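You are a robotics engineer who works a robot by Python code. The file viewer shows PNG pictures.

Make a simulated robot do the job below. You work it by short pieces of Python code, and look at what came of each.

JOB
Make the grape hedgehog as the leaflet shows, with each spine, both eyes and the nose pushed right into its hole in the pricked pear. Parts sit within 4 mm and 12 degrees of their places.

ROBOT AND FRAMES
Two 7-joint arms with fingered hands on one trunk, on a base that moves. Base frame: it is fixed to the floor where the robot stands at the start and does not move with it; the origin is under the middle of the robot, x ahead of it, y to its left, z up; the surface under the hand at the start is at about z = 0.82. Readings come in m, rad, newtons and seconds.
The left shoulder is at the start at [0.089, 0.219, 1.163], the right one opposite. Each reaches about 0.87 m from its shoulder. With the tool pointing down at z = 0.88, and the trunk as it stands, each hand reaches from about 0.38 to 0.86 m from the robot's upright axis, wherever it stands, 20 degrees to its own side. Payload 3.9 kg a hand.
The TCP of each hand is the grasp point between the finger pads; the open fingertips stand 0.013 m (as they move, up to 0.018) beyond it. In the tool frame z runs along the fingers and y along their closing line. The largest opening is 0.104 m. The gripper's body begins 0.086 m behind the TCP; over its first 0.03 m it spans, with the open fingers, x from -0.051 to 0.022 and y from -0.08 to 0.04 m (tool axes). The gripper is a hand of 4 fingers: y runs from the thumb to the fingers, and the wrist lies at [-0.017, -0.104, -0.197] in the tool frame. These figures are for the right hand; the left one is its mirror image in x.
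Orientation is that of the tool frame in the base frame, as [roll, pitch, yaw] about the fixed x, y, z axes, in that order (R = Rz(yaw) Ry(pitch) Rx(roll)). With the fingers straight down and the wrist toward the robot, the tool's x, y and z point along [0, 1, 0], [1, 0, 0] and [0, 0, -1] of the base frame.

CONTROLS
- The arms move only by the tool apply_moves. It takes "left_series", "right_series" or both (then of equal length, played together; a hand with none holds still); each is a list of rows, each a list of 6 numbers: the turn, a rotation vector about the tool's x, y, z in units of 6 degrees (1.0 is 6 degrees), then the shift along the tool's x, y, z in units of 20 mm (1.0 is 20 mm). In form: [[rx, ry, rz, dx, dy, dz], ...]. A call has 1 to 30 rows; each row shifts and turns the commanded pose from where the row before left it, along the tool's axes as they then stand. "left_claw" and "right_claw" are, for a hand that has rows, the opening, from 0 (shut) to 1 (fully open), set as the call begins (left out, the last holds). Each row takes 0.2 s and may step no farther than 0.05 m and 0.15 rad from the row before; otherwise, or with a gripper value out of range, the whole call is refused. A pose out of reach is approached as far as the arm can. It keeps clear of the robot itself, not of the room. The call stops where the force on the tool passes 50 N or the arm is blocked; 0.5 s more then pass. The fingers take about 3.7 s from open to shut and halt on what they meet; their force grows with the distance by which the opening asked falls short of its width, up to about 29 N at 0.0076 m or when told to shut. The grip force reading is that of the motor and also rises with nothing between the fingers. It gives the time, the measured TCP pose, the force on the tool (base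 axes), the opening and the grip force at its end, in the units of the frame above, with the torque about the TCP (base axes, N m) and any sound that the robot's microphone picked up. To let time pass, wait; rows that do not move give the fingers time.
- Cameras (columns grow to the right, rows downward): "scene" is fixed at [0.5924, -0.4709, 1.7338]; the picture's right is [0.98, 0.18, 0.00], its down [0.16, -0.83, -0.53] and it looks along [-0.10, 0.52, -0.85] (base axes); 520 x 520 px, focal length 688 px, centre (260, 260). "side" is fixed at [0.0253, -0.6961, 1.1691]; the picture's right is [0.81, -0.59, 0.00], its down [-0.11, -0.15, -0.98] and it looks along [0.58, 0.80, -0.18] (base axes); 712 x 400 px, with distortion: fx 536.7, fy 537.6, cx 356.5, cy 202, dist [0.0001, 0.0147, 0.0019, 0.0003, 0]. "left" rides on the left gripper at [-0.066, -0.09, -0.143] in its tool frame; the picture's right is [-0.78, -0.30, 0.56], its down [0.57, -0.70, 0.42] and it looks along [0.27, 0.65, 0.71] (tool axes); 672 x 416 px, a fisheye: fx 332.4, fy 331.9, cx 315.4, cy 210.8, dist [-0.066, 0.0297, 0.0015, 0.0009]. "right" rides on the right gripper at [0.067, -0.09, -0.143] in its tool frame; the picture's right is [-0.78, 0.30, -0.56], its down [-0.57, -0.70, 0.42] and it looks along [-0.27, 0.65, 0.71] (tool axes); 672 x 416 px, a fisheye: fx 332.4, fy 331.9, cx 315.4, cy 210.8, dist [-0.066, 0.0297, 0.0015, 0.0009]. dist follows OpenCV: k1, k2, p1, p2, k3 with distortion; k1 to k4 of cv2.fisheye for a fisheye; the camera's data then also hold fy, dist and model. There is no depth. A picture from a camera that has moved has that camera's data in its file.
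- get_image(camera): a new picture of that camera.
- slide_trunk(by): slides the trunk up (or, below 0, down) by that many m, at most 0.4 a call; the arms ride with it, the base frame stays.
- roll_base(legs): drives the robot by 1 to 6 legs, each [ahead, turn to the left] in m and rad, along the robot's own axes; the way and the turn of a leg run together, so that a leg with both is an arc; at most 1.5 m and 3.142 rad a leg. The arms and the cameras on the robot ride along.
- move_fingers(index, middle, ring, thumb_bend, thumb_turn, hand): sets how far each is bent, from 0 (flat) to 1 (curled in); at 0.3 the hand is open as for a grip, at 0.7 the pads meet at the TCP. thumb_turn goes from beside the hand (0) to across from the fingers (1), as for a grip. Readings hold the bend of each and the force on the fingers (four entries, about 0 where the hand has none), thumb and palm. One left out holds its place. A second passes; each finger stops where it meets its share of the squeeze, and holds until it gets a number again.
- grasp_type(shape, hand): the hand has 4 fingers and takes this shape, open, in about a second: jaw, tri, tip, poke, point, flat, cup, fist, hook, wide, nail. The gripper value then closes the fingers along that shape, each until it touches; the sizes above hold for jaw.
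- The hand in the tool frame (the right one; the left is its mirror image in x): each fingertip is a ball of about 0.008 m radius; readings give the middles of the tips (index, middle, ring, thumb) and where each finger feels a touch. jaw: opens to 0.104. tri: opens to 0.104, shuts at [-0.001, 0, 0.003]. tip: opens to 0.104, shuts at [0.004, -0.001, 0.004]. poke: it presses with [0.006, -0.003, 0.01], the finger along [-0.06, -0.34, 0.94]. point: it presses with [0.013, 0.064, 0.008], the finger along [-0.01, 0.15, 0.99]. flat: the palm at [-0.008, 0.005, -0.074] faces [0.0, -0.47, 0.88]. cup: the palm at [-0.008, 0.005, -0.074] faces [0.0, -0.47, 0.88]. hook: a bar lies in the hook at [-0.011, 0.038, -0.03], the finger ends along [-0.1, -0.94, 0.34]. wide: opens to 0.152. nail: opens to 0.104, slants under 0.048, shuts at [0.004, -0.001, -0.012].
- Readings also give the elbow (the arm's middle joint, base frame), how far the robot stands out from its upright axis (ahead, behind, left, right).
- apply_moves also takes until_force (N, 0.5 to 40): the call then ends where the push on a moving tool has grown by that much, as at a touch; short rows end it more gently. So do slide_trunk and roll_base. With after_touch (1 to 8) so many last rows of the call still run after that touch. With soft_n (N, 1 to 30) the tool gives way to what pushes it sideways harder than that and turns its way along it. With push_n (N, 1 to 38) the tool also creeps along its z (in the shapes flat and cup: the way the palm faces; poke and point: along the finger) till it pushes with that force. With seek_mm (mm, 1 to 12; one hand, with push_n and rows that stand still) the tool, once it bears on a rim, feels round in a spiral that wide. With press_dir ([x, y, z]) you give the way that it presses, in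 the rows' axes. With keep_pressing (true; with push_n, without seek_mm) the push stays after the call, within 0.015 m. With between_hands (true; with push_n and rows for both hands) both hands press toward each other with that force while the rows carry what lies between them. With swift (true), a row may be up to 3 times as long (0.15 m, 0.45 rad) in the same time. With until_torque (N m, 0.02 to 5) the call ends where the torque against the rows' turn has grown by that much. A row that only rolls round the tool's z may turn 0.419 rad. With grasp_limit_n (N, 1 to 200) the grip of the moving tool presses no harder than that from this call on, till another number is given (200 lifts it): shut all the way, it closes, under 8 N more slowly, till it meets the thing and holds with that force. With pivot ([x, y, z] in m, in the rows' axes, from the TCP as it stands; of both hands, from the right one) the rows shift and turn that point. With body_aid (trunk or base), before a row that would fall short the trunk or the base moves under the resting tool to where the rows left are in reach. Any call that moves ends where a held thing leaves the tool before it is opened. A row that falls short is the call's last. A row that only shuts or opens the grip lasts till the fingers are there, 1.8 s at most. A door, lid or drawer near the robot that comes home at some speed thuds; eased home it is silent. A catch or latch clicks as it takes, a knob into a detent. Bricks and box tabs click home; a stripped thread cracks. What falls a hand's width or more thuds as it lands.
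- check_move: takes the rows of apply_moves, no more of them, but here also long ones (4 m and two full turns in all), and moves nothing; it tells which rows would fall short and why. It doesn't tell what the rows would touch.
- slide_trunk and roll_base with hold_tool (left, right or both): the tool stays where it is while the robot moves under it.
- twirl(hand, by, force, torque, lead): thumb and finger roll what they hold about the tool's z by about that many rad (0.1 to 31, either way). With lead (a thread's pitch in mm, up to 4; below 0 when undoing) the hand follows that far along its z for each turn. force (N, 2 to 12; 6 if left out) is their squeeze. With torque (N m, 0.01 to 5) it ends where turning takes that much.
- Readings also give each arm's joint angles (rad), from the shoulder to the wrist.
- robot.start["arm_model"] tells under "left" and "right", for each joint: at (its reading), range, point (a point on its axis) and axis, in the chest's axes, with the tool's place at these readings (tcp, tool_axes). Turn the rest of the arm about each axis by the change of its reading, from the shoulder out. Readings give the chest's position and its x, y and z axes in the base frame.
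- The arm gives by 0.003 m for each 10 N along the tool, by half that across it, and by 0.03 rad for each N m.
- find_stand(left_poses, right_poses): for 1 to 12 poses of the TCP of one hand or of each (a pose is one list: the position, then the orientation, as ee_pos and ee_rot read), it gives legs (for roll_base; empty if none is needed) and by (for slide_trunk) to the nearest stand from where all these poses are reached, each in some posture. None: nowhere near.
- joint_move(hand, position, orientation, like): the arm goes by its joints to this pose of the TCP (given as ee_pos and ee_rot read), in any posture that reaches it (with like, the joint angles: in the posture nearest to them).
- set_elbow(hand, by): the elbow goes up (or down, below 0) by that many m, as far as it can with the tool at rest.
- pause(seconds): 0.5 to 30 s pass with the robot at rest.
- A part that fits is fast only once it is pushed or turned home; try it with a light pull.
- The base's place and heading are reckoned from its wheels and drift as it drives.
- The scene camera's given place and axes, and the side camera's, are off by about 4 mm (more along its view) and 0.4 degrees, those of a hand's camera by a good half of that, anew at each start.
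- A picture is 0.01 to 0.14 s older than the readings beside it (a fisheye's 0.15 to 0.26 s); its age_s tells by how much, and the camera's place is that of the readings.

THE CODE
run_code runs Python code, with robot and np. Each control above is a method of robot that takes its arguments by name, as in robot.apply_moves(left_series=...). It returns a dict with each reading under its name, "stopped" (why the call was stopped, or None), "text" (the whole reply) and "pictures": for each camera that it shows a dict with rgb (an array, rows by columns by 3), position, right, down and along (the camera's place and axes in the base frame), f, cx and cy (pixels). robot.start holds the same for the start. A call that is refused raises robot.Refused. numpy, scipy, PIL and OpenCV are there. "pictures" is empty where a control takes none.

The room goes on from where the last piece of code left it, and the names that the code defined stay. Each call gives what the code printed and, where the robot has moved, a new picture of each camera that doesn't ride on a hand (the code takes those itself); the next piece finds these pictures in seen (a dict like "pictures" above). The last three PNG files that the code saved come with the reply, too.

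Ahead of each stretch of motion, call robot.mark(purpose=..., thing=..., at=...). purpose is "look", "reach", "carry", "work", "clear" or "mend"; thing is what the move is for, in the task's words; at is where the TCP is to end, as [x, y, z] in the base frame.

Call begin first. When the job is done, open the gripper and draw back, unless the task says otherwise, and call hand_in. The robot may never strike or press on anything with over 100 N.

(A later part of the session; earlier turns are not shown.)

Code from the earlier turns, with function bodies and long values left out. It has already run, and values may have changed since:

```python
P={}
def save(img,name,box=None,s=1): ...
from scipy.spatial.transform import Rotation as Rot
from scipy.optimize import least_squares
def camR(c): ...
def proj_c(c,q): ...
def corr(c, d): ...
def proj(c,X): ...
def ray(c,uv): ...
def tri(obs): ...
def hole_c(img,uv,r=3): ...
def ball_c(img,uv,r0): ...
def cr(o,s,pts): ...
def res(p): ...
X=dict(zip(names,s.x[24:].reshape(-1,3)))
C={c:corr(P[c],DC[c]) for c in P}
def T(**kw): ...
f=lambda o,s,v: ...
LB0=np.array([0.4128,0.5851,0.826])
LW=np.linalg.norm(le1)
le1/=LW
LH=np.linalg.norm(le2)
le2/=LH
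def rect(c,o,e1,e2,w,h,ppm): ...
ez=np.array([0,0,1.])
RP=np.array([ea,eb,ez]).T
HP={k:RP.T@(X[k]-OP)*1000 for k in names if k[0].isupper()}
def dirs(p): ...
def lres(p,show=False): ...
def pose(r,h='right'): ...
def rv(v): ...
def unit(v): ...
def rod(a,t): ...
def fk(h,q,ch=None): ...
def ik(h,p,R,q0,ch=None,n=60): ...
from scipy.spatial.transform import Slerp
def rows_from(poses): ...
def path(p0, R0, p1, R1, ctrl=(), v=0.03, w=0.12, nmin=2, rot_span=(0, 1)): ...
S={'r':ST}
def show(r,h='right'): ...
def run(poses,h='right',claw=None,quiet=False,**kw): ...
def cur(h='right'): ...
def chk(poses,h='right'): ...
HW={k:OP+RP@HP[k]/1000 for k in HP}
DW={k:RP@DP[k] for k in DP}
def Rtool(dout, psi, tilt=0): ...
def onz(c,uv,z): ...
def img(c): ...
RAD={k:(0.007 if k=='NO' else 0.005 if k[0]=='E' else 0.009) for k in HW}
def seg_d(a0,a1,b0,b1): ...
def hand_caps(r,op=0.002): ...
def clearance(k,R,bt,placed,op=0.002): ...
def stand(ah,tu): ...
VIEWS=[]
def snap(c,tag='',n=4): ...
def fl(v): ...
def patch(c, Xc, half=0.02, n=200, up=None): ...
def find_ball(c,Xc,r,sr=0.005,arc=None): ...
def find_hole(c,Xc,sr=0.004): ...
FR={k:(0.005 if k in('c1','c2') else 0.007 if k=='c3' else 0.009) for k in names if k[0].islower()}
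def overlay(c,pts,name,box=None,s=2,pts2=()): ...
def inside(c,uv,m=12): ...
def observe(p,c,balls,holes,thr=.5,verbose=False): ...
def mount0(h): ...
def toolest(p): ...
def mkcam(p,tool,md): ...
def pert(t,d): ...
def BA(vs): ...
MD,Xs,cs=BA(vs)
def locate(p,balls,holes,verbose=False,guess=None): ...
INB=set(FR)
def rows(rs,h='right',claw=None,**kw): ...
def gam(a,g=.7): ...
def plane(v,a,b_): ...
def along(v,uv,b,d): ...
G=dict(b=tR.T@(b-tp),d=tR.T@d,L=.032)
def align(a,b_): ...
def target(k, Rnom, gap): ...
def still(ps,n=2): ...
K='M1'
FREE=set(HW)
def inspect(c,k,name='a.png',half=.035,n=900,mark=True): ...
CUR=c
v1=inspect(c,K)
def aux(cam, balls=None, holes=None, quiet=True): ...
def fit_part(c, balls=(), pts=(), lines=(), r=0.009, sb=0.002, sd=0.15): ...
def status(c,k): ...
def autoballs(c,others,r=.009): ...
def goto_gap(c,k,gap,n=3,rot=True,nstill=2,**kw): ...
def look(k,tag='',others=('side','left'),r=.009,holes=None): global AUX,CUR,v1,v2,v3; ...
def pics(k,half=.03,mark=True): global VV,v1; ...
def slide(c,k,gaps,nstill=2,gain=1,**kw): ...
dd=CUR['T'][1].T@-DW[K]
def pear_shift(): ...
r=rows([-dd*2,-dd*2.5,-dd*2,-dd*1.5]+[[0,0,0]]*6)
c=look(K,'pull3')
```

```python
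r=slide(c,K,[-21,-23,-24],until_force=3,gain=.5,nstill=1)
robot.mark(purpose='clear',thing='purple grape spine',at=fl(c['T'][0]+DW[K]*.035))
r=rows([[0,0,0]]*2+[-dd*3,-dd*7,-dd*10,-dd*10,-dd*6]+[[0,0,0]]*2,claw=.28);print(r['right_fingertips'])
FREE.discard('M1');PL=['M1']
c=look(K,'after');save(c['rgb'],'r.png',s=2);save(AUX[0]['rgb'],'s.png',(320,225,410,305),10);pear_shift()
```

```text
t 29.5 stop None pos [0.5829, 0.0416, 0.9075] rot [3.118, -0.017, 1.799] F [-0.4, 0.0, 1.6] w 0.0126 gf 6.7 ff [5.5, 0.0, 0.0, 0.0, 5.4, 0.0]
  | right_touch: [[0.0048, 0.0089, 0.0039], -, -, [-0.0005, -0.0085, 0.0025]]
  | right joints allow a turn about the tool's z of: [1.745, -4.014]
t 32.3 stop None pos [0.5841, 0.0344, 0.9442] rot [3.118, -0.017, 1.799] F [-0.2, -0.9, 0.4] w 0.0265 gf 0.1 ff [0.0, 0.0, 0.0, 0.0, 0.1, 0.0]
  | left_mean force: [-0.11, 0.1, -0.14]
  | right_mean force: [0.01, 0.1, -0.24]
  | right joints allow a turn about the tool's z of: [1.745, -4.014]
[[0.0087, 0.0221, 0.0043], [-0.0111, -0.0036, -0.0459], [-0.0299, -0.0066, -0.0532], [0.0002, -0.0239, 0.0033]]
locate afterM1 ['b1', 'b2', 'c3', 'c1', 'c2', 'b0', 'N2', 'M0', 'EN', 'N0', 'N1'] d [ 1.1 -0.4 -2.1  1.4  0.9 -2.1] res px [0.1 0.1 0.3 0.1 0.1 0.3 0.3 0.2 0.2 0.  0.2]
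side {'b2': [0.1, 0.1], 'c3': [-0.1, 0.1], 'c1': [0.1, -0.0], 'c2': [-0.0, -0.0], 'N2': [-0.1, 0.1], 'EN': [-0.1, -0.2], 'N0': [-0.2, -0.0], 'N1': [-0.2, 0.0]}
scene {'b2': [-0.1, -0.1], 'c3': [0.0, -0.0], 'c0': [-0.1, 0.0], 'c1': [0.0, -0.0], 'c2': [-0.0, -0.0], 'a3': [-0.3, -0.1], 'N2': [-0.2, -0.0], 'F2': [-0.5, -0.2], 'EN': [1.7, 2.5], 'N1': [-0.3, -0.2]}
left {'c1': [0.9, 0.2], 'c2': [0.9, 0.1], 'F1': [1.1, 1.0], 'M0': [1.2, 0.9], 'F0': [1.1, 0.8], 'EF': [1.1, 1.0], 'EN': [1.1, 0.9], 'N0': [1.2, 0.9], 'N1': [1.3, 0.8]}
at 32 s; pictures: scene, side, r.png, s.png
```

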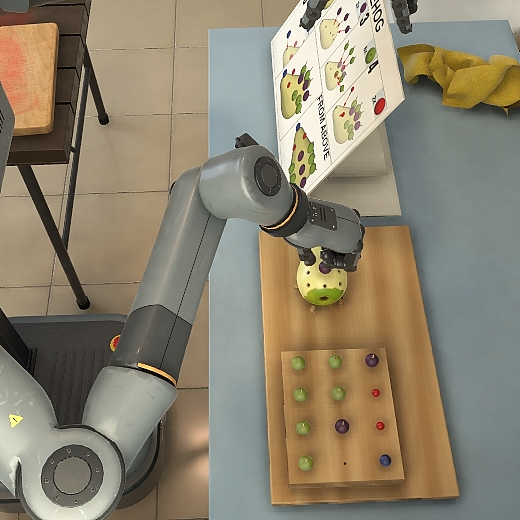

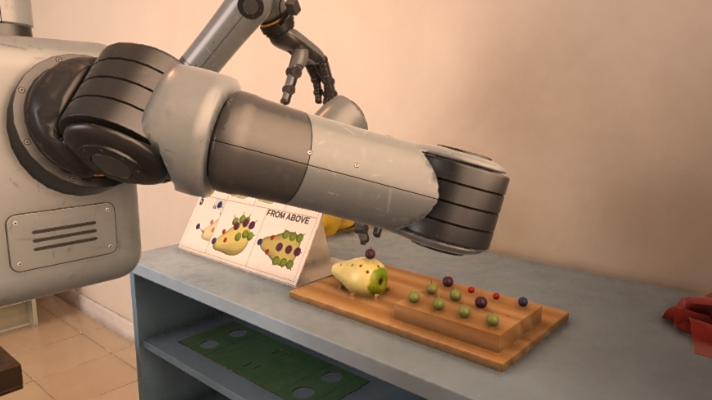

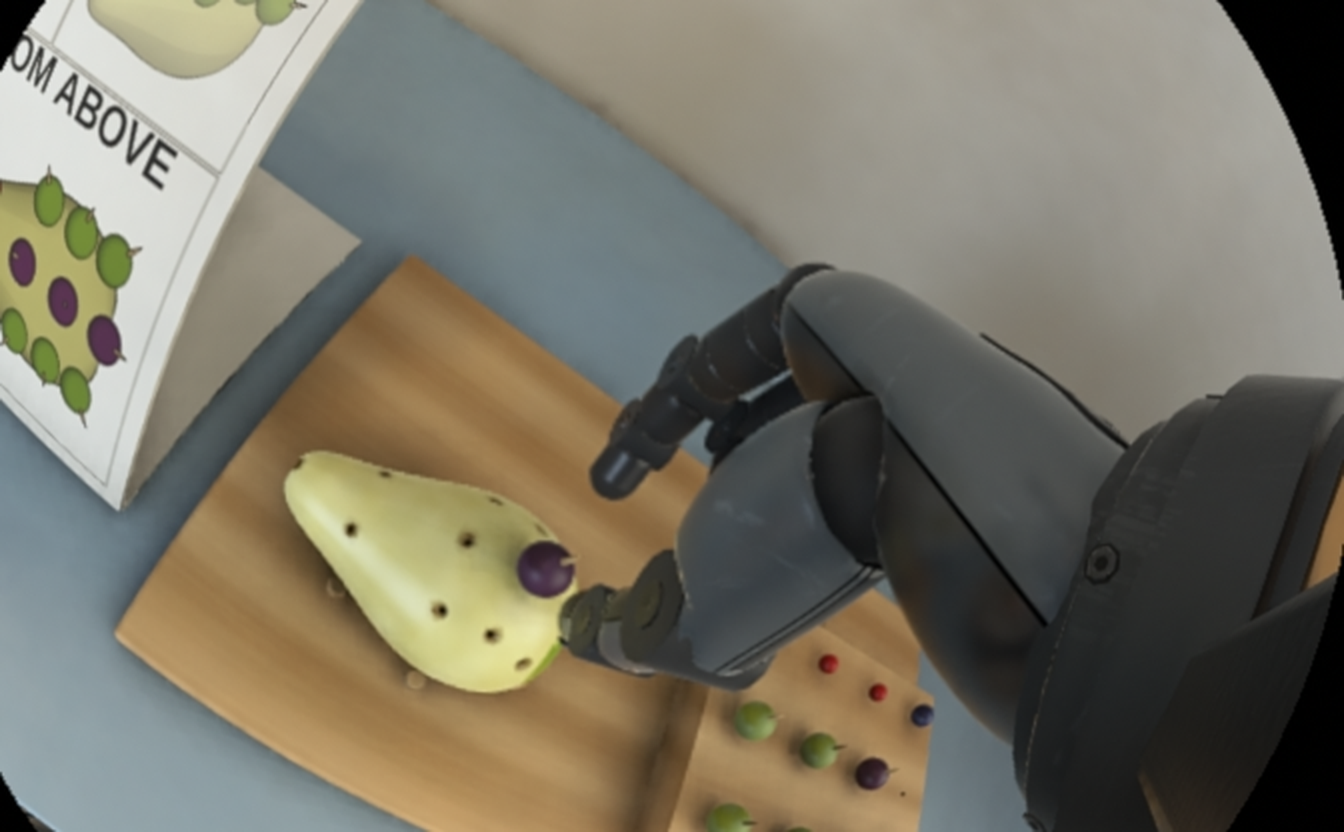

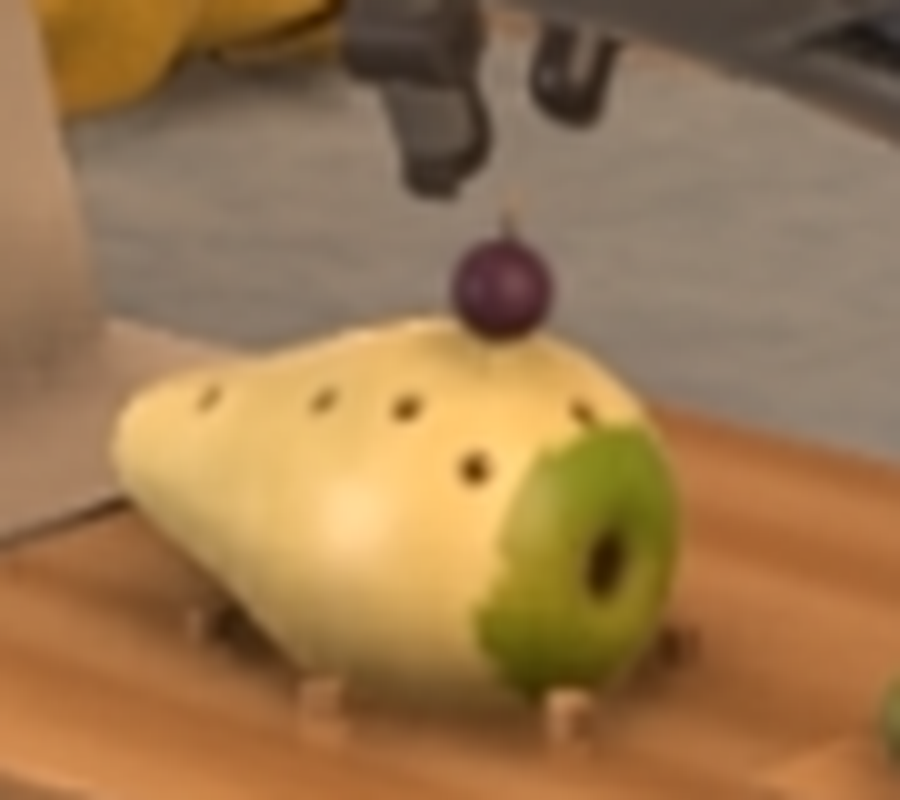

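```python
tg={v['tag']:v for v in VIEWS if v['cam']=='right'}
# fingertip seen against the board in the last view
p=tg['afterM1'];c=p['c'];tp,tR=c['T'];q,rr,ok=find_ball(c,tp+tR@p['tips'][0],0.0068,sr=.002,arc=(35,200));print(q,proj(c,tp+tR@p['tips'][0]),rr,ok)
tipv=[dict(p,obs={},tipobs=q),dict(tg['pre b3'],obs={})]
vs=list(P.values())+VIEWS[:2]+[tg[t] for t in['grip b3','lift b3 c','pre M1','mouthM1','inM1']]+tipv
MD,Xs,cs=BA(vs);X.update(Xs);C['scene'],C['side']=cs[0],cs[1];C['left']=cs[4]
OP=np.array([X['M1'][0],X['M1'][1],X['M1'][2]-.0344]);X['NO']=OP+RP@HP['NO']/1000
for k in HW: print(k,RP.T@(X[k]-OP)*1000)
```

```text
[306.8488 237.2014] [[307.5426 236.7578]] 0.007305172835192714 1.0
rms 0.42682738792978947 {'left': array([ 0.0007,  0.0002,  0.0008, -0.0008,  0.0004,  0.0023]), 'right': array([ 0.0013,  0.0015,  0.0007, -0.0013, -0.0014, -0.0003])}
[[ 0.0027  0.0022 -0.0038 -0.0017 -0.0002  0.0011]
 [ 0.0007  0.0012  0.0011 -0.0035  0.0009  0.0033]
 [ 0.0002 -0.0003  0.0007  0.0003 -0.0004 -0.001 ]
 [-0.0004  0.0007  0.0008  0.0001 -0.0007 -0.0004]
 [-0.0001  0.0002 -0.0001 -0.0001  0.      0.0001]
 [ 0.0003  0.0005  0.0015 -0.0004 -0.0002  0.0005]
 [ 0.0003  0.0002  0.0011 -0.     -0.0003 -0.0001]
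 [-0.0002 -0.0004 -0.0012  0.0003  0.0004  0.0002]
 [-0.0003  0.0002 -0.0001 -0.0001 -0.0006  0.0003]
 [-0.     -0.0006 -0.0007  0.0003  0.0004  0.0002]
 [ 0.0007  0.0001 -0.0008 -0.0001  0.0005 -0.0005]
 [ 0.     -0.     -0.     -0.      0.      0.    ]
 [ 0.     -0.     -0.      0.     -0.      0.    ]]
sd [0.0019 0.0017 0.0015 0.0005 0.0009 0.0011]
EF [-57.514   12.7228  15.2953]
EN [-57.382  -12.3828  14.8205]
F0 [-19.8849  23.1675  25.1004]
F1 [-1.2001 22.2684 27.1142]
F2 [15.2391 22.9747 19.7788]
M0 [-23.4773   0.1371  32.8048]
M1 [ 0.   0.  34.4]
M2 [20.8553 -0.1848 25.241 ]
N0 [-19.535  -23.0862  24.5895]
N1 [ -1.2292 -21.9953  26.7613]
N2 [ 14.9746 -22.7713  19.379 ]
NO [-86.2456   0.       4.8411]
at 32 s; pictures: none, as the robot has not moved
```

```python
PL0={k:X[k]-OP for k in HW};DW0=dict(DW);PEAR=dict(d=np.zeros(6))   # pear-fixed points, relative to OP
def set_pear(d):
    PEAR['d']=d.copy();Q=rv(d[:3])
    for k in PL0: X[k]=OP+d[3:]+Q@PL0[k]
    for k in DW0: DW[k]=Q@DW0[k]
def placed(k,src):
    FREE.discard(k);INB.discard(src)
    if k not in PL: PL.append(k)
    PL0['p'+k]=PL0[k]+DW0[k]*(RAD[k]+.0005);FR['p'+k]=RAD[k];set_pear(PEAR['d'])
def taken(src):
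    INB.discard(src);X['h'+src]=np.array([X[src][0],X[src][1],.8588]);DW['h'+src]=ez;BH.add('h'+src)
BH=set();taken('b3');placed('M1','b3');PB=set()
def track(tag,skip=(),others=('side','left','scene'),verbose=False):
    global CUR,AUX
    p=snap('right',tag);t0=toolest(p);ps=[snap(o) for o in others];del VIEWS[len(VIEWS)-len(ps):]
    cs=[mkcam(q,toolest(q),MD['left']) if q['cam']=='left' else dict(C[q['cam']],rgb=q['rgb']) for q in ps]
    balls=(INB|PB)-set(skip);holes=(FREE|BH)-set(skip)-({'NO'} if not PEAR.get('no') else set())
    ob=[observe(p,mkcam(p,t0,MD['right']),balls,holes,thr=.6)]+[observe(q,c,balls,holes,thr=.7) for q,c in zip(ps,cs)]
    d0=PEAR['d'].copy()
    def pts(x,ks):
        Q=rv(x[6:9]);return np.array([OP+x[9:12]+Q@PL0[k] if k in PL0 else X[k] for k in ks])
    def errs(x):
        cc=[mkcam(p,pert(t0,x[:6]),MD['right'])]+cs;sh=np.r_[0,0,x[12:]].reshape(-1,2)
        return [proj(c,pts(x,list(o)))+s_-np.array(list(o.values())) if o else np.zeros((0,2)) for c,o,s_ in zip(cc,ob,sh)]
    def f(x):
        return np.r_[np.concatenate(errs(x)).ravel()/.25,x[:6]/np.array([.0025]*3+[.0008]*3),(x[6:12]-d0)/np.array([.015]*3+[.0008]*3),x[12:]/np.repeat([.8 if o=='left' else .15 for o in others],2)]
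    x=np.r_[np.zeros(6),d0,np.zeros(2*len(ps))]
    x=least_squares(f,x,x_scale=np.r_[[.001]*12,[.3]*(2*len(ps))],loss='soft_l1',f_scale=1.2).x
    for o,e in zip(ob,errs(x)):
        for k,ee in zip(list(o),e):
            if np.linalg.norm(ee)>.9: del o[k];print('  drop',k,np.round(ee,1),end='')
    x=least_squares(f,x,x_scale=np.r_[[.001]*12,[.3]*(2*len(ps))],loss='soft_l1',f_scale=2).x
    set_pear(x[6:12]);CUR=mkcam(p,pert(t0,x[:6]),MD['right']);p['c']=CUR;p['pear']=x[6:12].copy()
    for c,s_ in zip(cs,x[12:].reshape(-1,2)): c['cx']+=s_[0];c['cy']+=s_[1]
    AUX=cs;p['aux']=cs
    print('track',tag,'tool',np.round(x[:6]*1000,1),'pear deg',np.round(np.degrees(RP.T@x[6:9]),1),'mm',np.round(RP.T@x[9:12]*1000,1))
    print('   ',' | '.join(f"{n}: {','.join(o)} ({np.sqrt((e**2).mean()) if len(e) else 0:.2f})" for n,o,e in zip(('right',)+tuple(others),ob,errs(x))))
    return CUR
def ball_in_tool(c,src):
    tp,tR=c['T'];q,rr,ok=find_ball(c,X[src],FR[src],sr=.003,arc=(150,400));d=ray(c,q)[0];bw=c['position']+d*((X[src]-c['position'])@d)
    if ok<.5: bw=X[src]
    b=tR.T@(bw-tp);print('ball in tool',np.round(b*1000,2),'map',np.round(tR.T@(X[src]-tp)*1000,2),round(ok,2));return b
def reach(src,Rg,BT,thing,ctrl=None,claw=None,above=.003,**kw):
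    tp,tR=CUR['T'];pg=X[src]-Rg@BT;p1=pg+ez*above
    ps=path(tp,tR,p1,Rg,ctrl=ctrl if ctrl is not None else [np.r_[p1[:2],max(tp[2],.95)+.01],p1+ez*.06],v=.03,rot_span=(0,.85),**kw)
    t=chk(ps);print(len(ps),t.split('\n')[0]);assert t.startswith('every row')
    robot.mark(purpose='reach',thing=thing,at=fl(pg));run(still(ps),claw=claw)
    c=track('at '+src,skip=[src]);b=ball_in_tool(c,src);tp,tR=c['T']
    overlay(dict(c,rgb=gam(c['rgb'])),proj(c,np.array([X[src],tp+tR@BT])),'a.png',(240,200,380,340),5);return b
c=track('after M1')
BT=np.array([.0047,-.001,.005]);b=reach('b2',Rtool(ez,0),BT,'purple grape spine')
def measure_placed(k,views):
    o=[]
    for v in views:
        if not inside(v,proj(v,X['p'+k])[0]): continue
        q,rr,ok=find_ball(v,X['p'+k],RAD[k],sr=.003)
        if ok>.55: o.append((v,q))
    if len(o)<2: print(k,'not enough views');return
    s_=least_squares(lambda x:np.concatenate([proj(v,x)[0]-q for v,q in o]),X['p'+k],x_scale=.001);e=s_.x-X[k];h=e@DW[k]
    print(k,[v['cam'] for v,q in o],f'height {h*1000:.1f} lateral',np.round(RP.T@(e-h*DW[k])*1000,1),'res',np.round(s_.fun,1))
    if np.abs(s_.fun).max()<.6: PL0['p'+k]=rv(PEAR['d'][:3]).T@(s_.x-OP-PEAR['d'][3:]);PB.add('p'+k);set_pear(PEAR['d'])
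measure_placed('M1',AUX+[c])
```

```text
drop EN [-2.  -2.6]track after M1 tool [ 1.6 -0.   0.7  0.9  0.7 -1.8] pear deg [0.  0.3 0.2] mm [-0.3 -0.5  0.1]
    right: b1,b2,c3,c1,c2,b0,N2,M0,hb3,EN,N0,N1 (0.07) | side: b1,b2,c3,a0,c1,c0,c2,N2,EN,N0,N1 (0.09) | left: c1,c2,F1,M0,F0,EF,EN,N0,N1 (0.74) | scene: b2,c3,c1,c0,c2,a3,N2,F2,hb3,N1 (0.11)
17 every row is in reach
t 36.0 stop None pos [0.6395, -0.1739, 0.8752] rot [3.141, -0.006, 1.795] F [-0.7, 0.5, -0.6] w 0.0265 gf 0.0 ff [0.1, 0.0, 0.0, 0.1, 0.1, 0.1]
  | left_mean force: [0.38, 0.29, -0.12]
  | right_mean force: [-0.38, 0.13, 0.13]
  | right joints allow a turn about the tool's z of: [2.094, -3.665]
track at b2 tool [ 0.6  0.9 -0.6  0.1  0.1 -0. ] pear deg [-0.1  0.2  0.2] mm [-0.3 -0.5 -0.1]
    right: b1,a2,a0,a1,c1,c0,a3,b0 (0.21) | side: b1,c3,a0,c0,c2,b0,N2,EN,N0,N1 (0.09) | left: c1,c0,c2,F1,M0,F0,EF,EN,N0,N1 (0.82) | scene: c3,c0,a3,F1,N2,M0,F2,hb3,EN,N0,N1 (0.11)
ball in tool [ 4.64 -1.06  6.1 ] map [ 4.81 -1.01  6.14] 1.0
M1 ['side', 'left', 'scene', 'right'] height 9.5 lateral [-0.1  0.8  0. ] res [-0.1 -0.1 -0.1 -0.1 -0.   0.1 -0.   0. ]
at 36 s; pictures: scene, side, a.png
```

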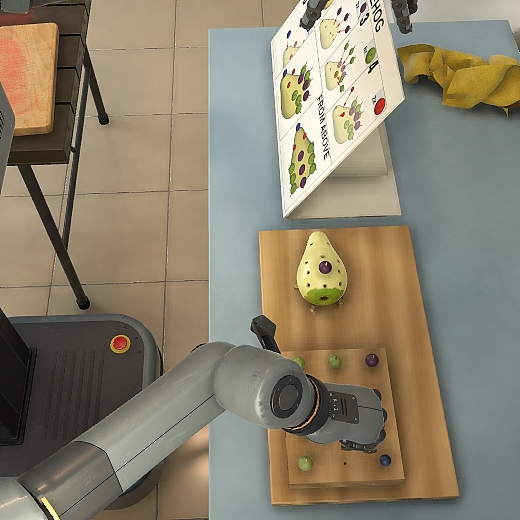

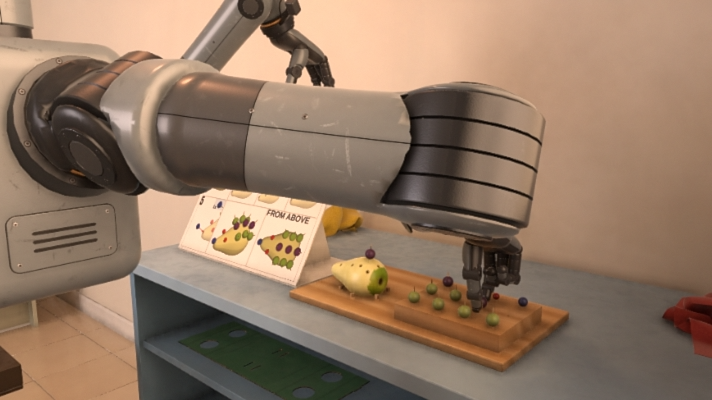

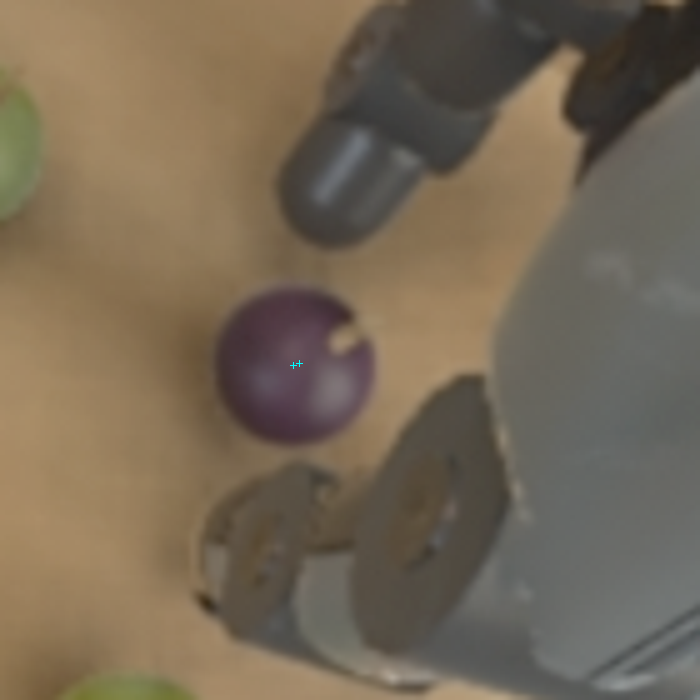

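```python
def held(c,r,guess):
    tp,tR=c['T'];bw=tp+tR@guess;q,rr,ok=find_ball(c,bw,r,sr=.004,arc=(160,390));d=ray(c,q)[0]
    b=tR.T@(c['position']+d*((bw-c['position'])@d)-tp);print('held px',q,'b',np.round(b*1000,2),round(ok,2),'tips',c['tips'][[0,3]].tolist());return b
def grip(src,b,BT,N=5):
    e=(b-BT)*1000
    r=rows([e]+[[0,0,0]]*4,claw=0,grasp_limit_n=N)
    c=track('grip '+src,skip=[src],others=());return held(c,FR[src],BT)
b=grip('b2',b,BT)
overlay(dict(CUR,rgb=gam(CUR['rgb'])),[],'a.png',(240,200,380,340),5)
```

```text
t 37.5 stop None pos [0.6397, -0.1738, 0.8751] rot [3.141, -0.006, 1.795] F [0.7, 0.5, -0.4] w 0.012 gf 4.9 ff [5.1, 0.0, 0.0, 0.1, 4.9, 0.0]
  | left_mean force: [0.07, 0.06, -0.09]
  | right_mean force: [0.13, 0.19, -0.06]
  | right_touch: [[0.0072, 0.008, 0.005], -, -, [0.0018, -0.0088, 0.0039]]
  | right joints allow a turn about the tool's z of: [2.094, -3.665]
track grip b2 tool [ 1.1  0.8 -1.   0.1 -0.1 -0.3] pear deg [-0.1  0.2  0.2] mm [-0.3 -0.5 -0.1]
    right: b1,a2,a0,a1,c1,c0,a3,b0 (0.18)
held px [299.1886 272.5512] b [ 4.67 -1.18  5.1 ] 0.76 tips [[0.0082, 0.0143, 0.0045], [-0.0004, -0.015, 0.0035]]
at 37 s; pictures: scene, side, a.png
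```

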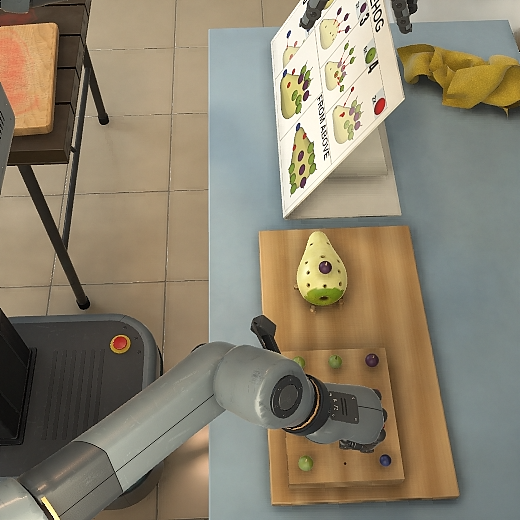

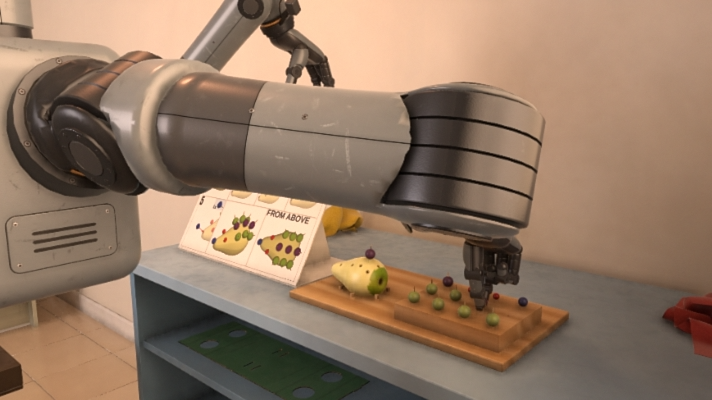

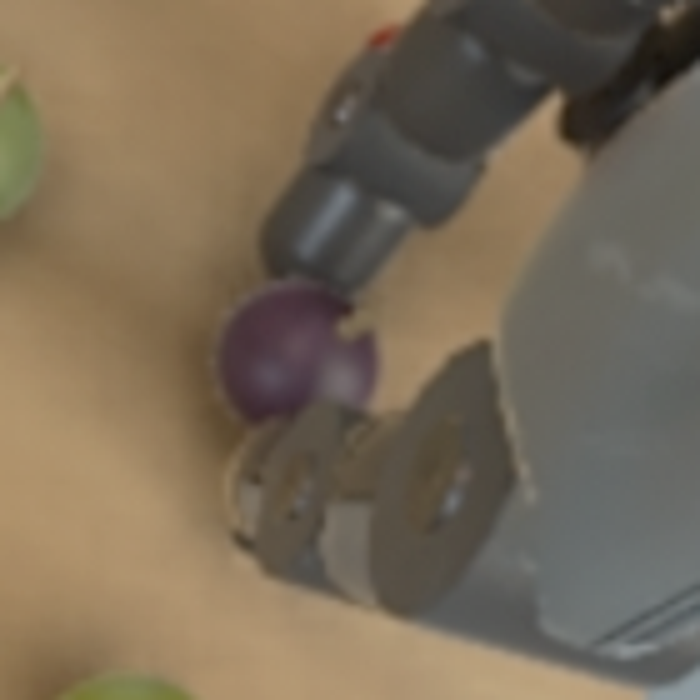

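```python
def dense(p0,R0,p1,R1,ctrl=(),span=(0,1),n=60):
    cp=np.array([p0,*ctrl,p1],float);w=Rot.from_matrix(R0.T@R1).as_rotvec();out=[]
    for t in np.linspace(0,1,n):
        c=cp.copy()
        while len(c)>1: c=(1-t)*c[:-1]+t*c[1:]
        s_=np.clip((t-span[0])/(span[1]-span[0]),0,1);out.append((c[0],R0@rv(w*(3*s_**2-2*s_**3))))
    return out
def timed(ds,v=.03,w=.12,v0=.004,v1=.004,acc=.004):
    p=np.array([d[0] for d in ds]);Rs=Rot.from_matrix([d[1] for d in ds])
    st=np.maximum(np.linalg.norm(np.diff(p,axis=0),axis=1),(Rs[:-1].inv()*Rs[1:]).magnitude()*v/w)+1e-9;s_=np.r_[0,np.cumsum(st)]
    for n in range(1,300):
        i=np.arange(n);sp=np.minimum(np.minimum(v0+acc*i,v1+acc*(n-1-i)),v)
        if sp.sum()>=s_[-1]: break
    u=np.clip(np.r_[0,np.cumsum(sp)]*s_[-1]/sp.sum(),0,s_[-1]);RR=Slerp(s_,Rs)(u).as_matrix()
    return [(np.array([np.interp(x,s_,p[:,j]) for j in range(3)]),R) for x,R in zip(u,RR)]
BODY=[((.008,.018,.004),.009),((0,-.02,.003),.011),((.01,.03,-.015),.012),((.012,.042,-.04),.014),((.012,.03,-.08),.018),((0,-.03,-.02),.014),((0,-.045,-.05),.02),((0,-.05,-.09),.026),
      ((-.011,.035,-.028),.013),((-.035,.032,-.033),.013),((-.011,.005,-.024),.012),((-.035,.003,-.03),.012),((-.035,.03,-.08),.018),((-.015,-.02,-.1),.042),((-.017,-.07,-.15),.045),((-.017,-.104,-.197),.06),((.072,-.1,-.155),.028)]
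LSH=X['M1']-np.array([0.5858,0.045,0.8956])
def leaf_d(q):
    e=q-LB0-LSH;u=np.clip(e@le1,0,LW);v=np.clip(e@le2,0,LH);return np.linalg.norm(e-u*le1-v*le2)
def room(ps):
    lp,lR=cur('left');LH_=[(lp+lR@np.array(t),.012) for t in S['r']['left_fingertips']]+[(lp+lR@(np.array(c)*[-1,1,1]),r) for c,r in BODY[-4:]]
    a=b=z=1
    for p,R in ps:
        for c,r in BODY:
            q=p+R@np.array(c);a=min(a,leaf_d(q)-r);b=min(b,min(np.linalg.norm(q-l)-r-rl for l,rl in LH_));z=min(z,q[2]-r-.831)
    return f'leaflet {a*1000:.0f} left hand {b*1000:.0f} board {z*1000:.0f}',min(a,b,z)
def carry_path(k,Rn,gap=.006,lift=.028,top=.975,back=.06):
    tp,tR=CUR['T'];p1,R1=target(k,Rn,gap);pl=tp+ez*lift
    ps=timed(dense(tp,tR,pl,tR,n=10)+dense(pl,tR,p1,R1,[np.r_[pl[:2],top],p1+DW[k]*back+ez*.01],span=(.12,.9))[1:])
    m=1
    for p,R in ps[4:]:
        b=p+R@G['b'];t=b+R@G['d']*G['L']
        for j in PL: m=min(m,seg_d(b,t,X['p'+j],X['p'+j])-RAD[j],seg_d(b,t,X['p'+j],X['p'+j]+DW[j]*.018))
        for j in INB: m=min(m,seg_d(b,t,X[j],X[j]+ez*.018)-.002)
    t=chk(ps);print(len(ps),room(ps)[0],f'pick to others {m*1000:.0f}',t.split('\nright fingertips')[0])
    return ps,t.startswith('every row') and room(ps)[1]>.003 and m>.003
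def carry(src,k,Rn,thing,**kw):
    INB.discard(src);ps,ok=carry_path(k,Rn,**kw);assert ok
    robot.mark(purpose='carry',thing=thing,at=fl(target(k,Rn,RAD[k]-G['L'])[0]));run(still(ps));taken(src)
    return see(k,'pre ')
def see(k,tag,sb=.002,skip=()):
    c=track(tag+k,skip=[k,*skip]);print(c['tips'][[0,3]].tolist());fit_part(c,autoballs(c,AUX,RAD[k]),sb=sb);status(c,k);pics(k);return c
G.update(b=b,d=np.array([0,0,1.]),L=.032)
K='M0';c=carry('b2',K,Rtool(DW[K],0),'purple grape spine')
```

```text
19 leaflet 42 left hand 43 board 29 pick to others 11 every row is in reach
t 41.6 stop None pos [0.5772, 0.0801, 0.9338] rot [-3.137, 0.462, 1.798] F [-0.3, -0.1, -0.8] w 0.0111 gf 5.6 ff [4.9, 0.1, 0.0, 0.0, 5.1, 0.0]
  | left_mean force: [-0.26, 0.04, 0.39]
  | right_mean force: [-0.39, -0.6, 0.01]
  | right_touch: [[0.0067, 0.0082, 0.005], -, -, [0.002, -0.0099, 0.0046]]
  | right joints allow a turn about the tool's z of: [1.745, -2.793]
track pre M0 tool [-0.5 -1.1 -0.3  0.1  0.9 -0.7] pear deg [-0.2  0.2  0.1] mm [-0.  -0.6  0.2]
    right: b1,c1,c2,b0,N1,hb2,EN,N0 (0.08) | side: b1,c3,pM1,c1,c0,c2,a3,N2,N1,EN,N0 (0.10) | left: c1,c0,c2,N2 (0.73) | scene: c3,pM1,c1,c0,c2,F1,N2,N1,F2,hb3,hb2,EN,N0 (0.09)
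[[0.0082, 0.0143, 0.0045], [-0.0002, -0.0162, 0.003]]
right [297.7084 272.2883] 9.19 0.76
side [1.5982 0.6351] 9.56 0.21
left [-4.4983  4.7386] 9.06 0.28
scene [0.125  0.2315] 9.07 0.61
part b [ 5.2487 -1.0966  5.8511] d [0. 0. 1.] res [ 0.   0.1 -0.   0.1 -0.2 -0.1]
gap 3.7 tip off (tool) [ 1.1371  1.662  -0.0005] ball height 35.7 off [ 1.2142  1.6197 -0.0008] angle 0.2
at 42 s; pictures: scene, side, a.png, sl.png
```

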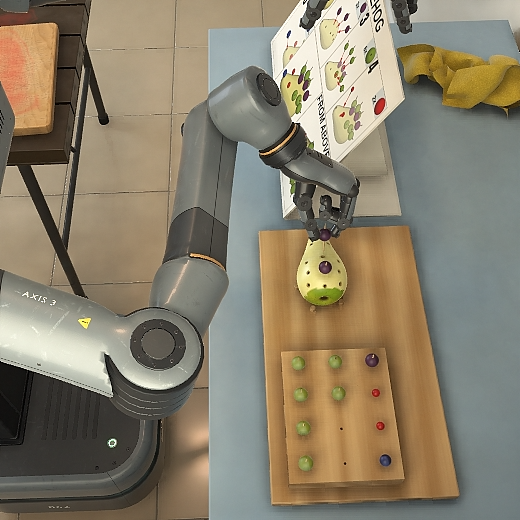

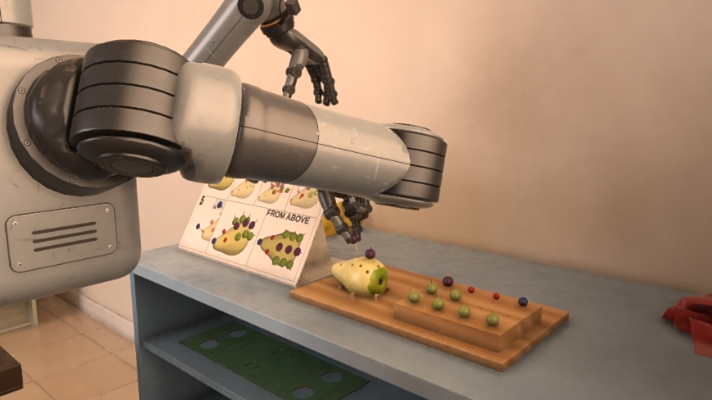

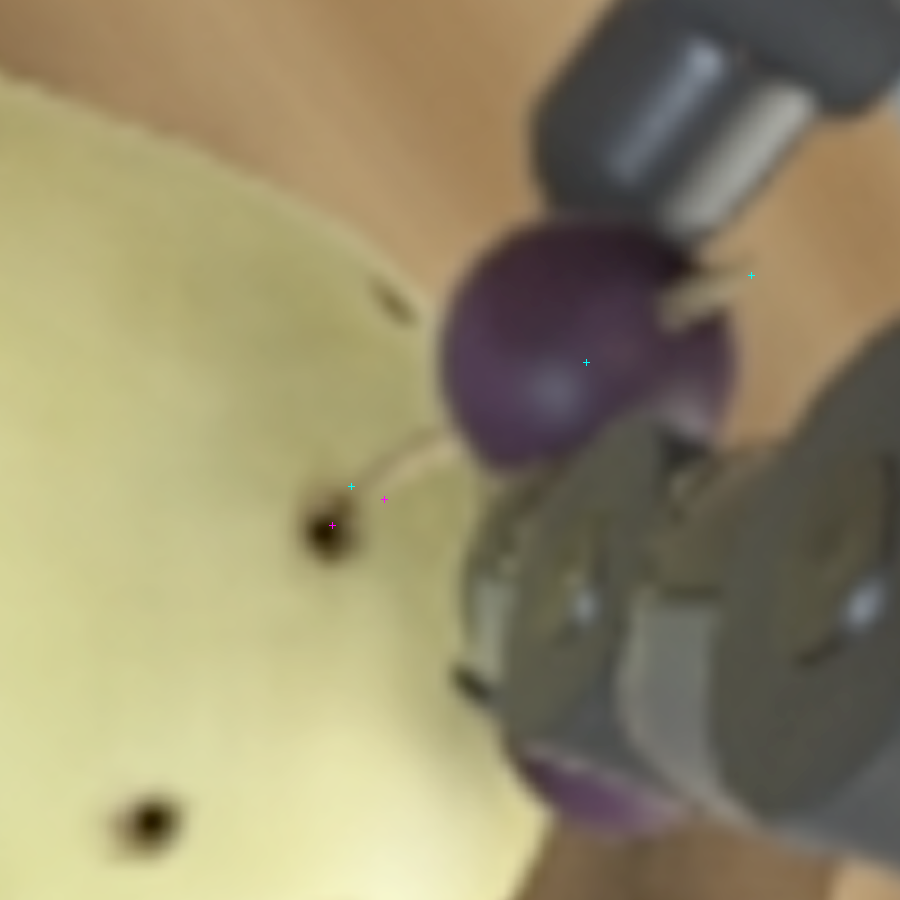

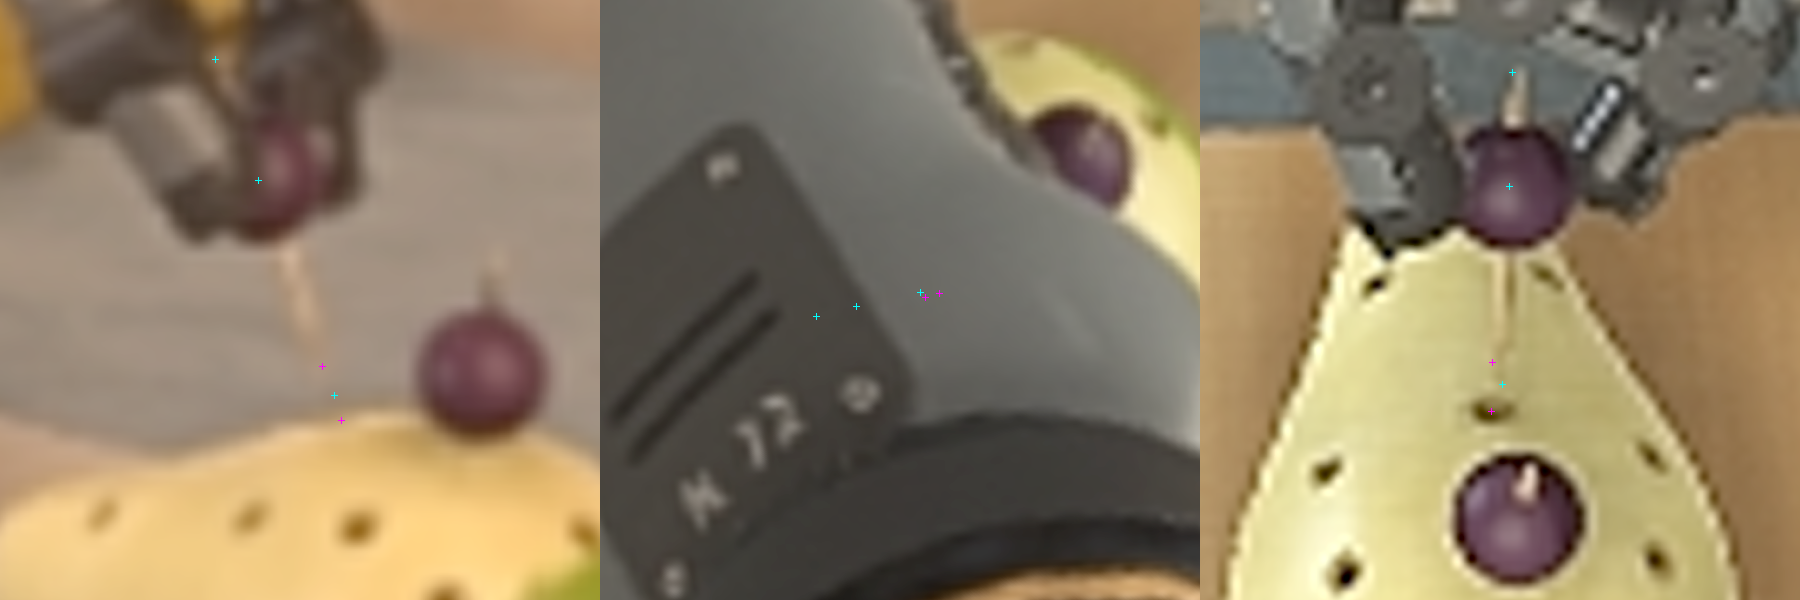

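```python
fit_part(c,autoballs(c,AUX[2:]),[(v1,(750,273),-.018,.5)],[(v1,(372,482),.3),(v1,(430,448),.3),(VV[0],(318,350),.5),(VV[2],(301,350),.5),(VV[2],(318,75),.5)]);status(c,K)
robot.mark(purpose='work',thing='purple grape spine',at=fl(target(K,c['T'][1],-.0225)[0]))
r=goto_gap(c,K,0,n=3,rot=False);c=see(K,'mouth ',sb=.001)
```

```text
right [297.7132 272.2557] 9.21 0.76
scene [0.155  0.0143] 9.03 0.59
part b [ 5.1355 -0.9031  6.1546] d [-0.0036 -0.0213  0.9998] res [ 0.   0.  -0.   0.4  0.   0.  -0.1  0.3 -0.4 -0.2  0.1 -0.  -0.  -0.4]
gap 3.4 tip off (tool) [ 0.9083  1.1728 -0.0006] ball height 35.4 off [ 1.1003  1.8135 -0.0002] angle 1.2
t 42.7 stop None pos [0.5755, 0.08, 0.9307] rot [-3.137, 0.468, 1.794] F [-0.6, -0.1, -0.4] w 0.0111 gf 5.0 ff [5.1, 0.0, 0.0, 0.1, 5.0, 0.1]
  | left_mean force: [0.26, -0.02, -0.12]
  | right_mean force: [-0.1, -0.11, -0.25]
  | right_touch: [[0.0068, 0.0076, 0.0049], -, -, [0.0018, -0.0108, 0.0046]]
  | right joints allow a turn about the tool's z of: [1.745, -2.793]
track mouth M0 tool [ 0.  -0.9 -0.8  0.5  0.3 -0.3] pear deg [-0.1  0.2  0.1] mm [-0.  -0.5  0.2]
    right: b1,c2,b0,N1,hb2,EN,N0 (0.08) | side: b1,c3,c1,c0,c2,a3,N2,N1,EN,N0 (0.11) | left: c1,c0,c2 (0.76) | scene: c3,pM1,c1,c0,c2,a3,F1,N2,N1,F2,hb3,hb2,N0 (0.08)
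[[0.0082, 0.0143, 0.0045], [-0.0002, -0.0162, 0.003]]
right [297.7335 272.3006] 9.24 0.78
side [ 1.512  -0.3869] 9.02 0.31
left [-4.7857  3.6143] 9.24 0.28
scene [ 0.0803 -0.2757] 8.97 0.59
part b [ 5.1772 -0.9988  6.0031] d [-0.0036 -0.0213  0.9998] res [-0.   0.1 -0.1  0.4 -0.2 -0.1]
gap 0.3 tip off (tool) [ 1.0399 -0.5477 -0.0071] ball height 32.3 off [ 1.4212  0.228  -0.0125] angle 1.5
at 43 s; pictures: scene, side, a.png, sl.png
```

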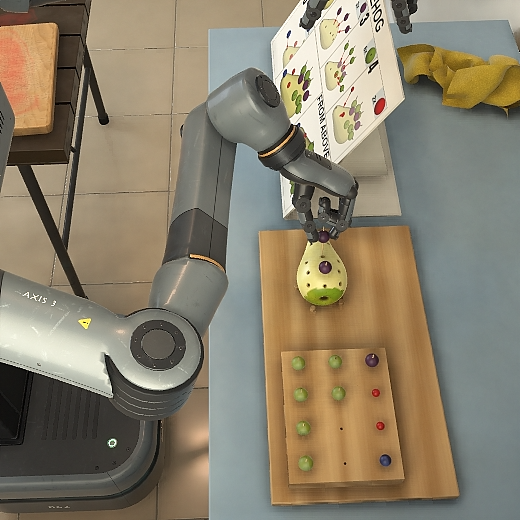

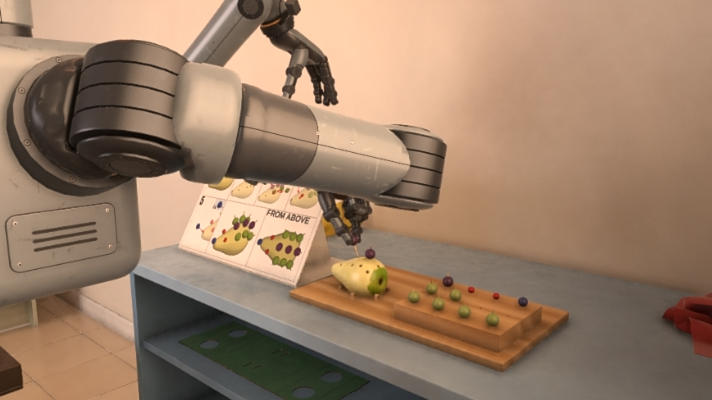

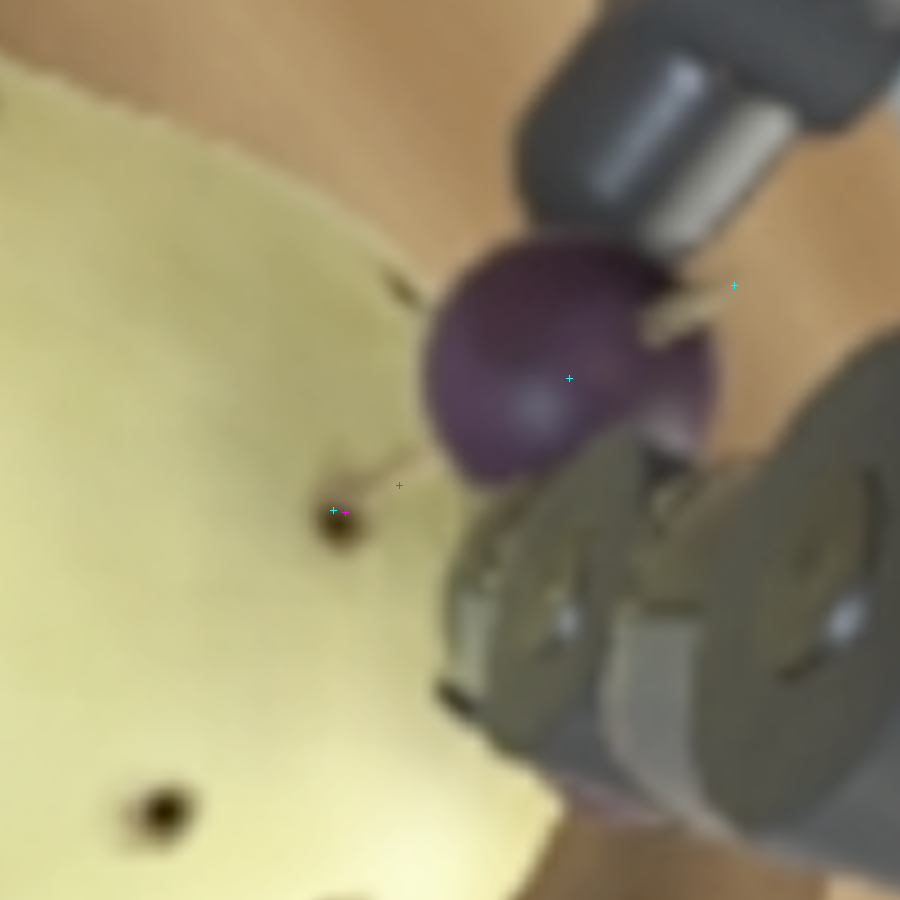

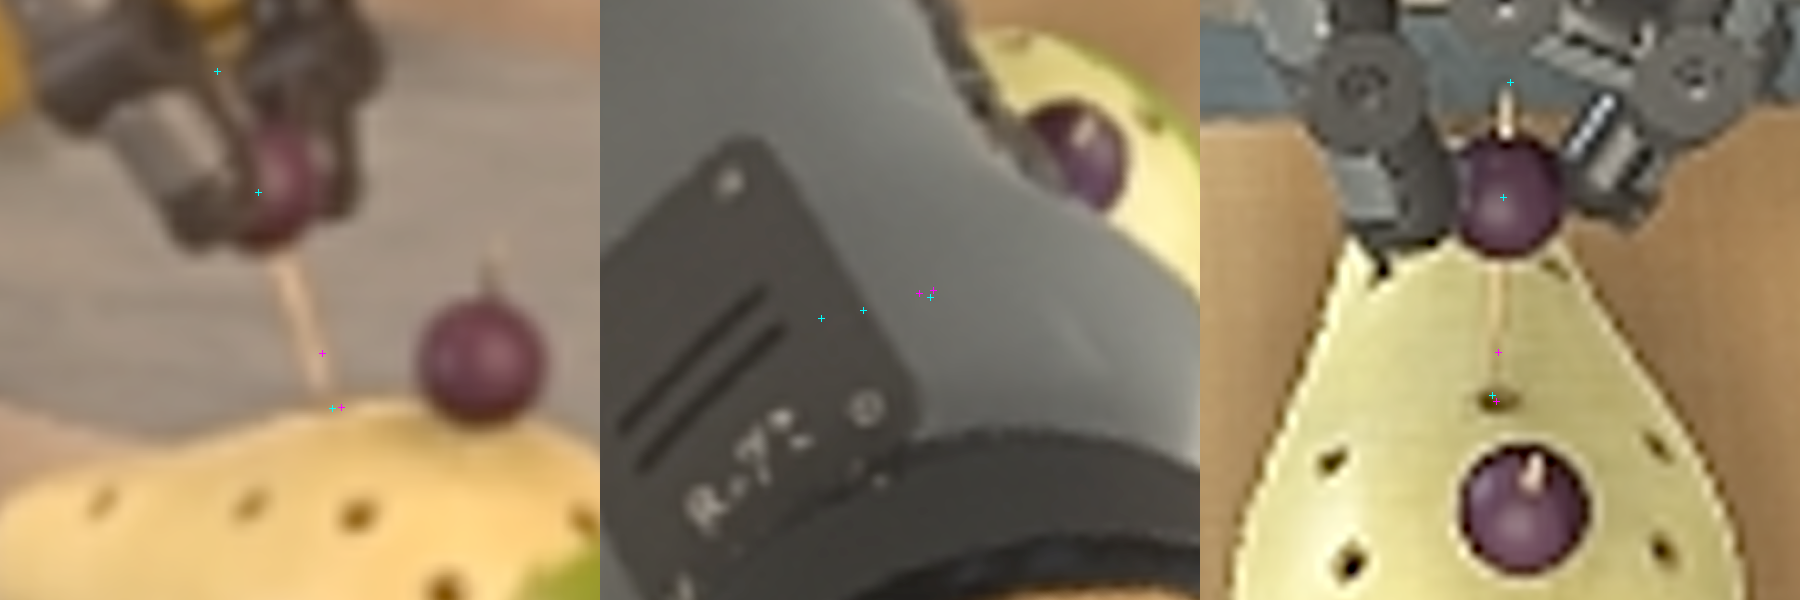

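```python
r=slide(c,K,[-.3,-2,-5,-9,-13,-17,-20,-22,-23.2,-24],until_force=2.5)
c=see(K,'home ',sb=.001)
```

```text
t 45.3 stop None pos [0.5792, 0.0673, 0.909] rot [-3.139, 0.468, 1.793] F [-0.9, 1.1, 1.0] w 0.0117 gf 5.3 ff [5.4, 0.0, 0.0, 0.1, 5.3, 0.0]
  | left_mean force: [-0.22, 0.2, -0.16]
  | right_mean force: [-0.03, 1.2, 1.56]
  | right_touch: [[0.0069, 0.0081, 0.0053], -, -, [0.002, -0.0103, 0.0044]]
  | right joints allow a turn about the tool's z of: [1.92, -2.967]
track home M0 tool [ 0.3 -0.2  0.6  0.1  0.3 -0.1] pear deg [-0.   0.3  0.1] mm [ 0.  -0.7  0. ]
    right: b0,N1,EN,N0 (0.06) | side: b1,c3,a0,c1,c0,c2,a3,N2,N1,EN,N0 (0.11) | left: c1,c0,c2 (0.63) | scene: c3,pM1,c1,c0,c2,a3,F1,N2,N1,F2,hb3,hb2,N0 (0.11)
[[0.008, 0.0132, 0.0035], [-0.001, -0.0161, 0.0032]]
right [298.6887 272.4507] 9.05 0.8
side [-2.9228 -0.1286] 9.54 0.39
left [-2.3456  2.8393] 9.15 0.33
scene [-0.1001 -0.6724] 9.1 0.67
part b [ 4.9492 -1.2372  5.193 ] d [-0.0036 -0.0213  0.9998] res [-0.1 -0.  -0.1  0.6  0.   0. ]
gap -23.3 tip off (tool) [-1.1359 -0.4226  0.0125] ball height 8.7 off [-0.7083  0.3647  0.0057] angle 1.6
at 45 s; pictures: scene, side, a.png, sl.png
```

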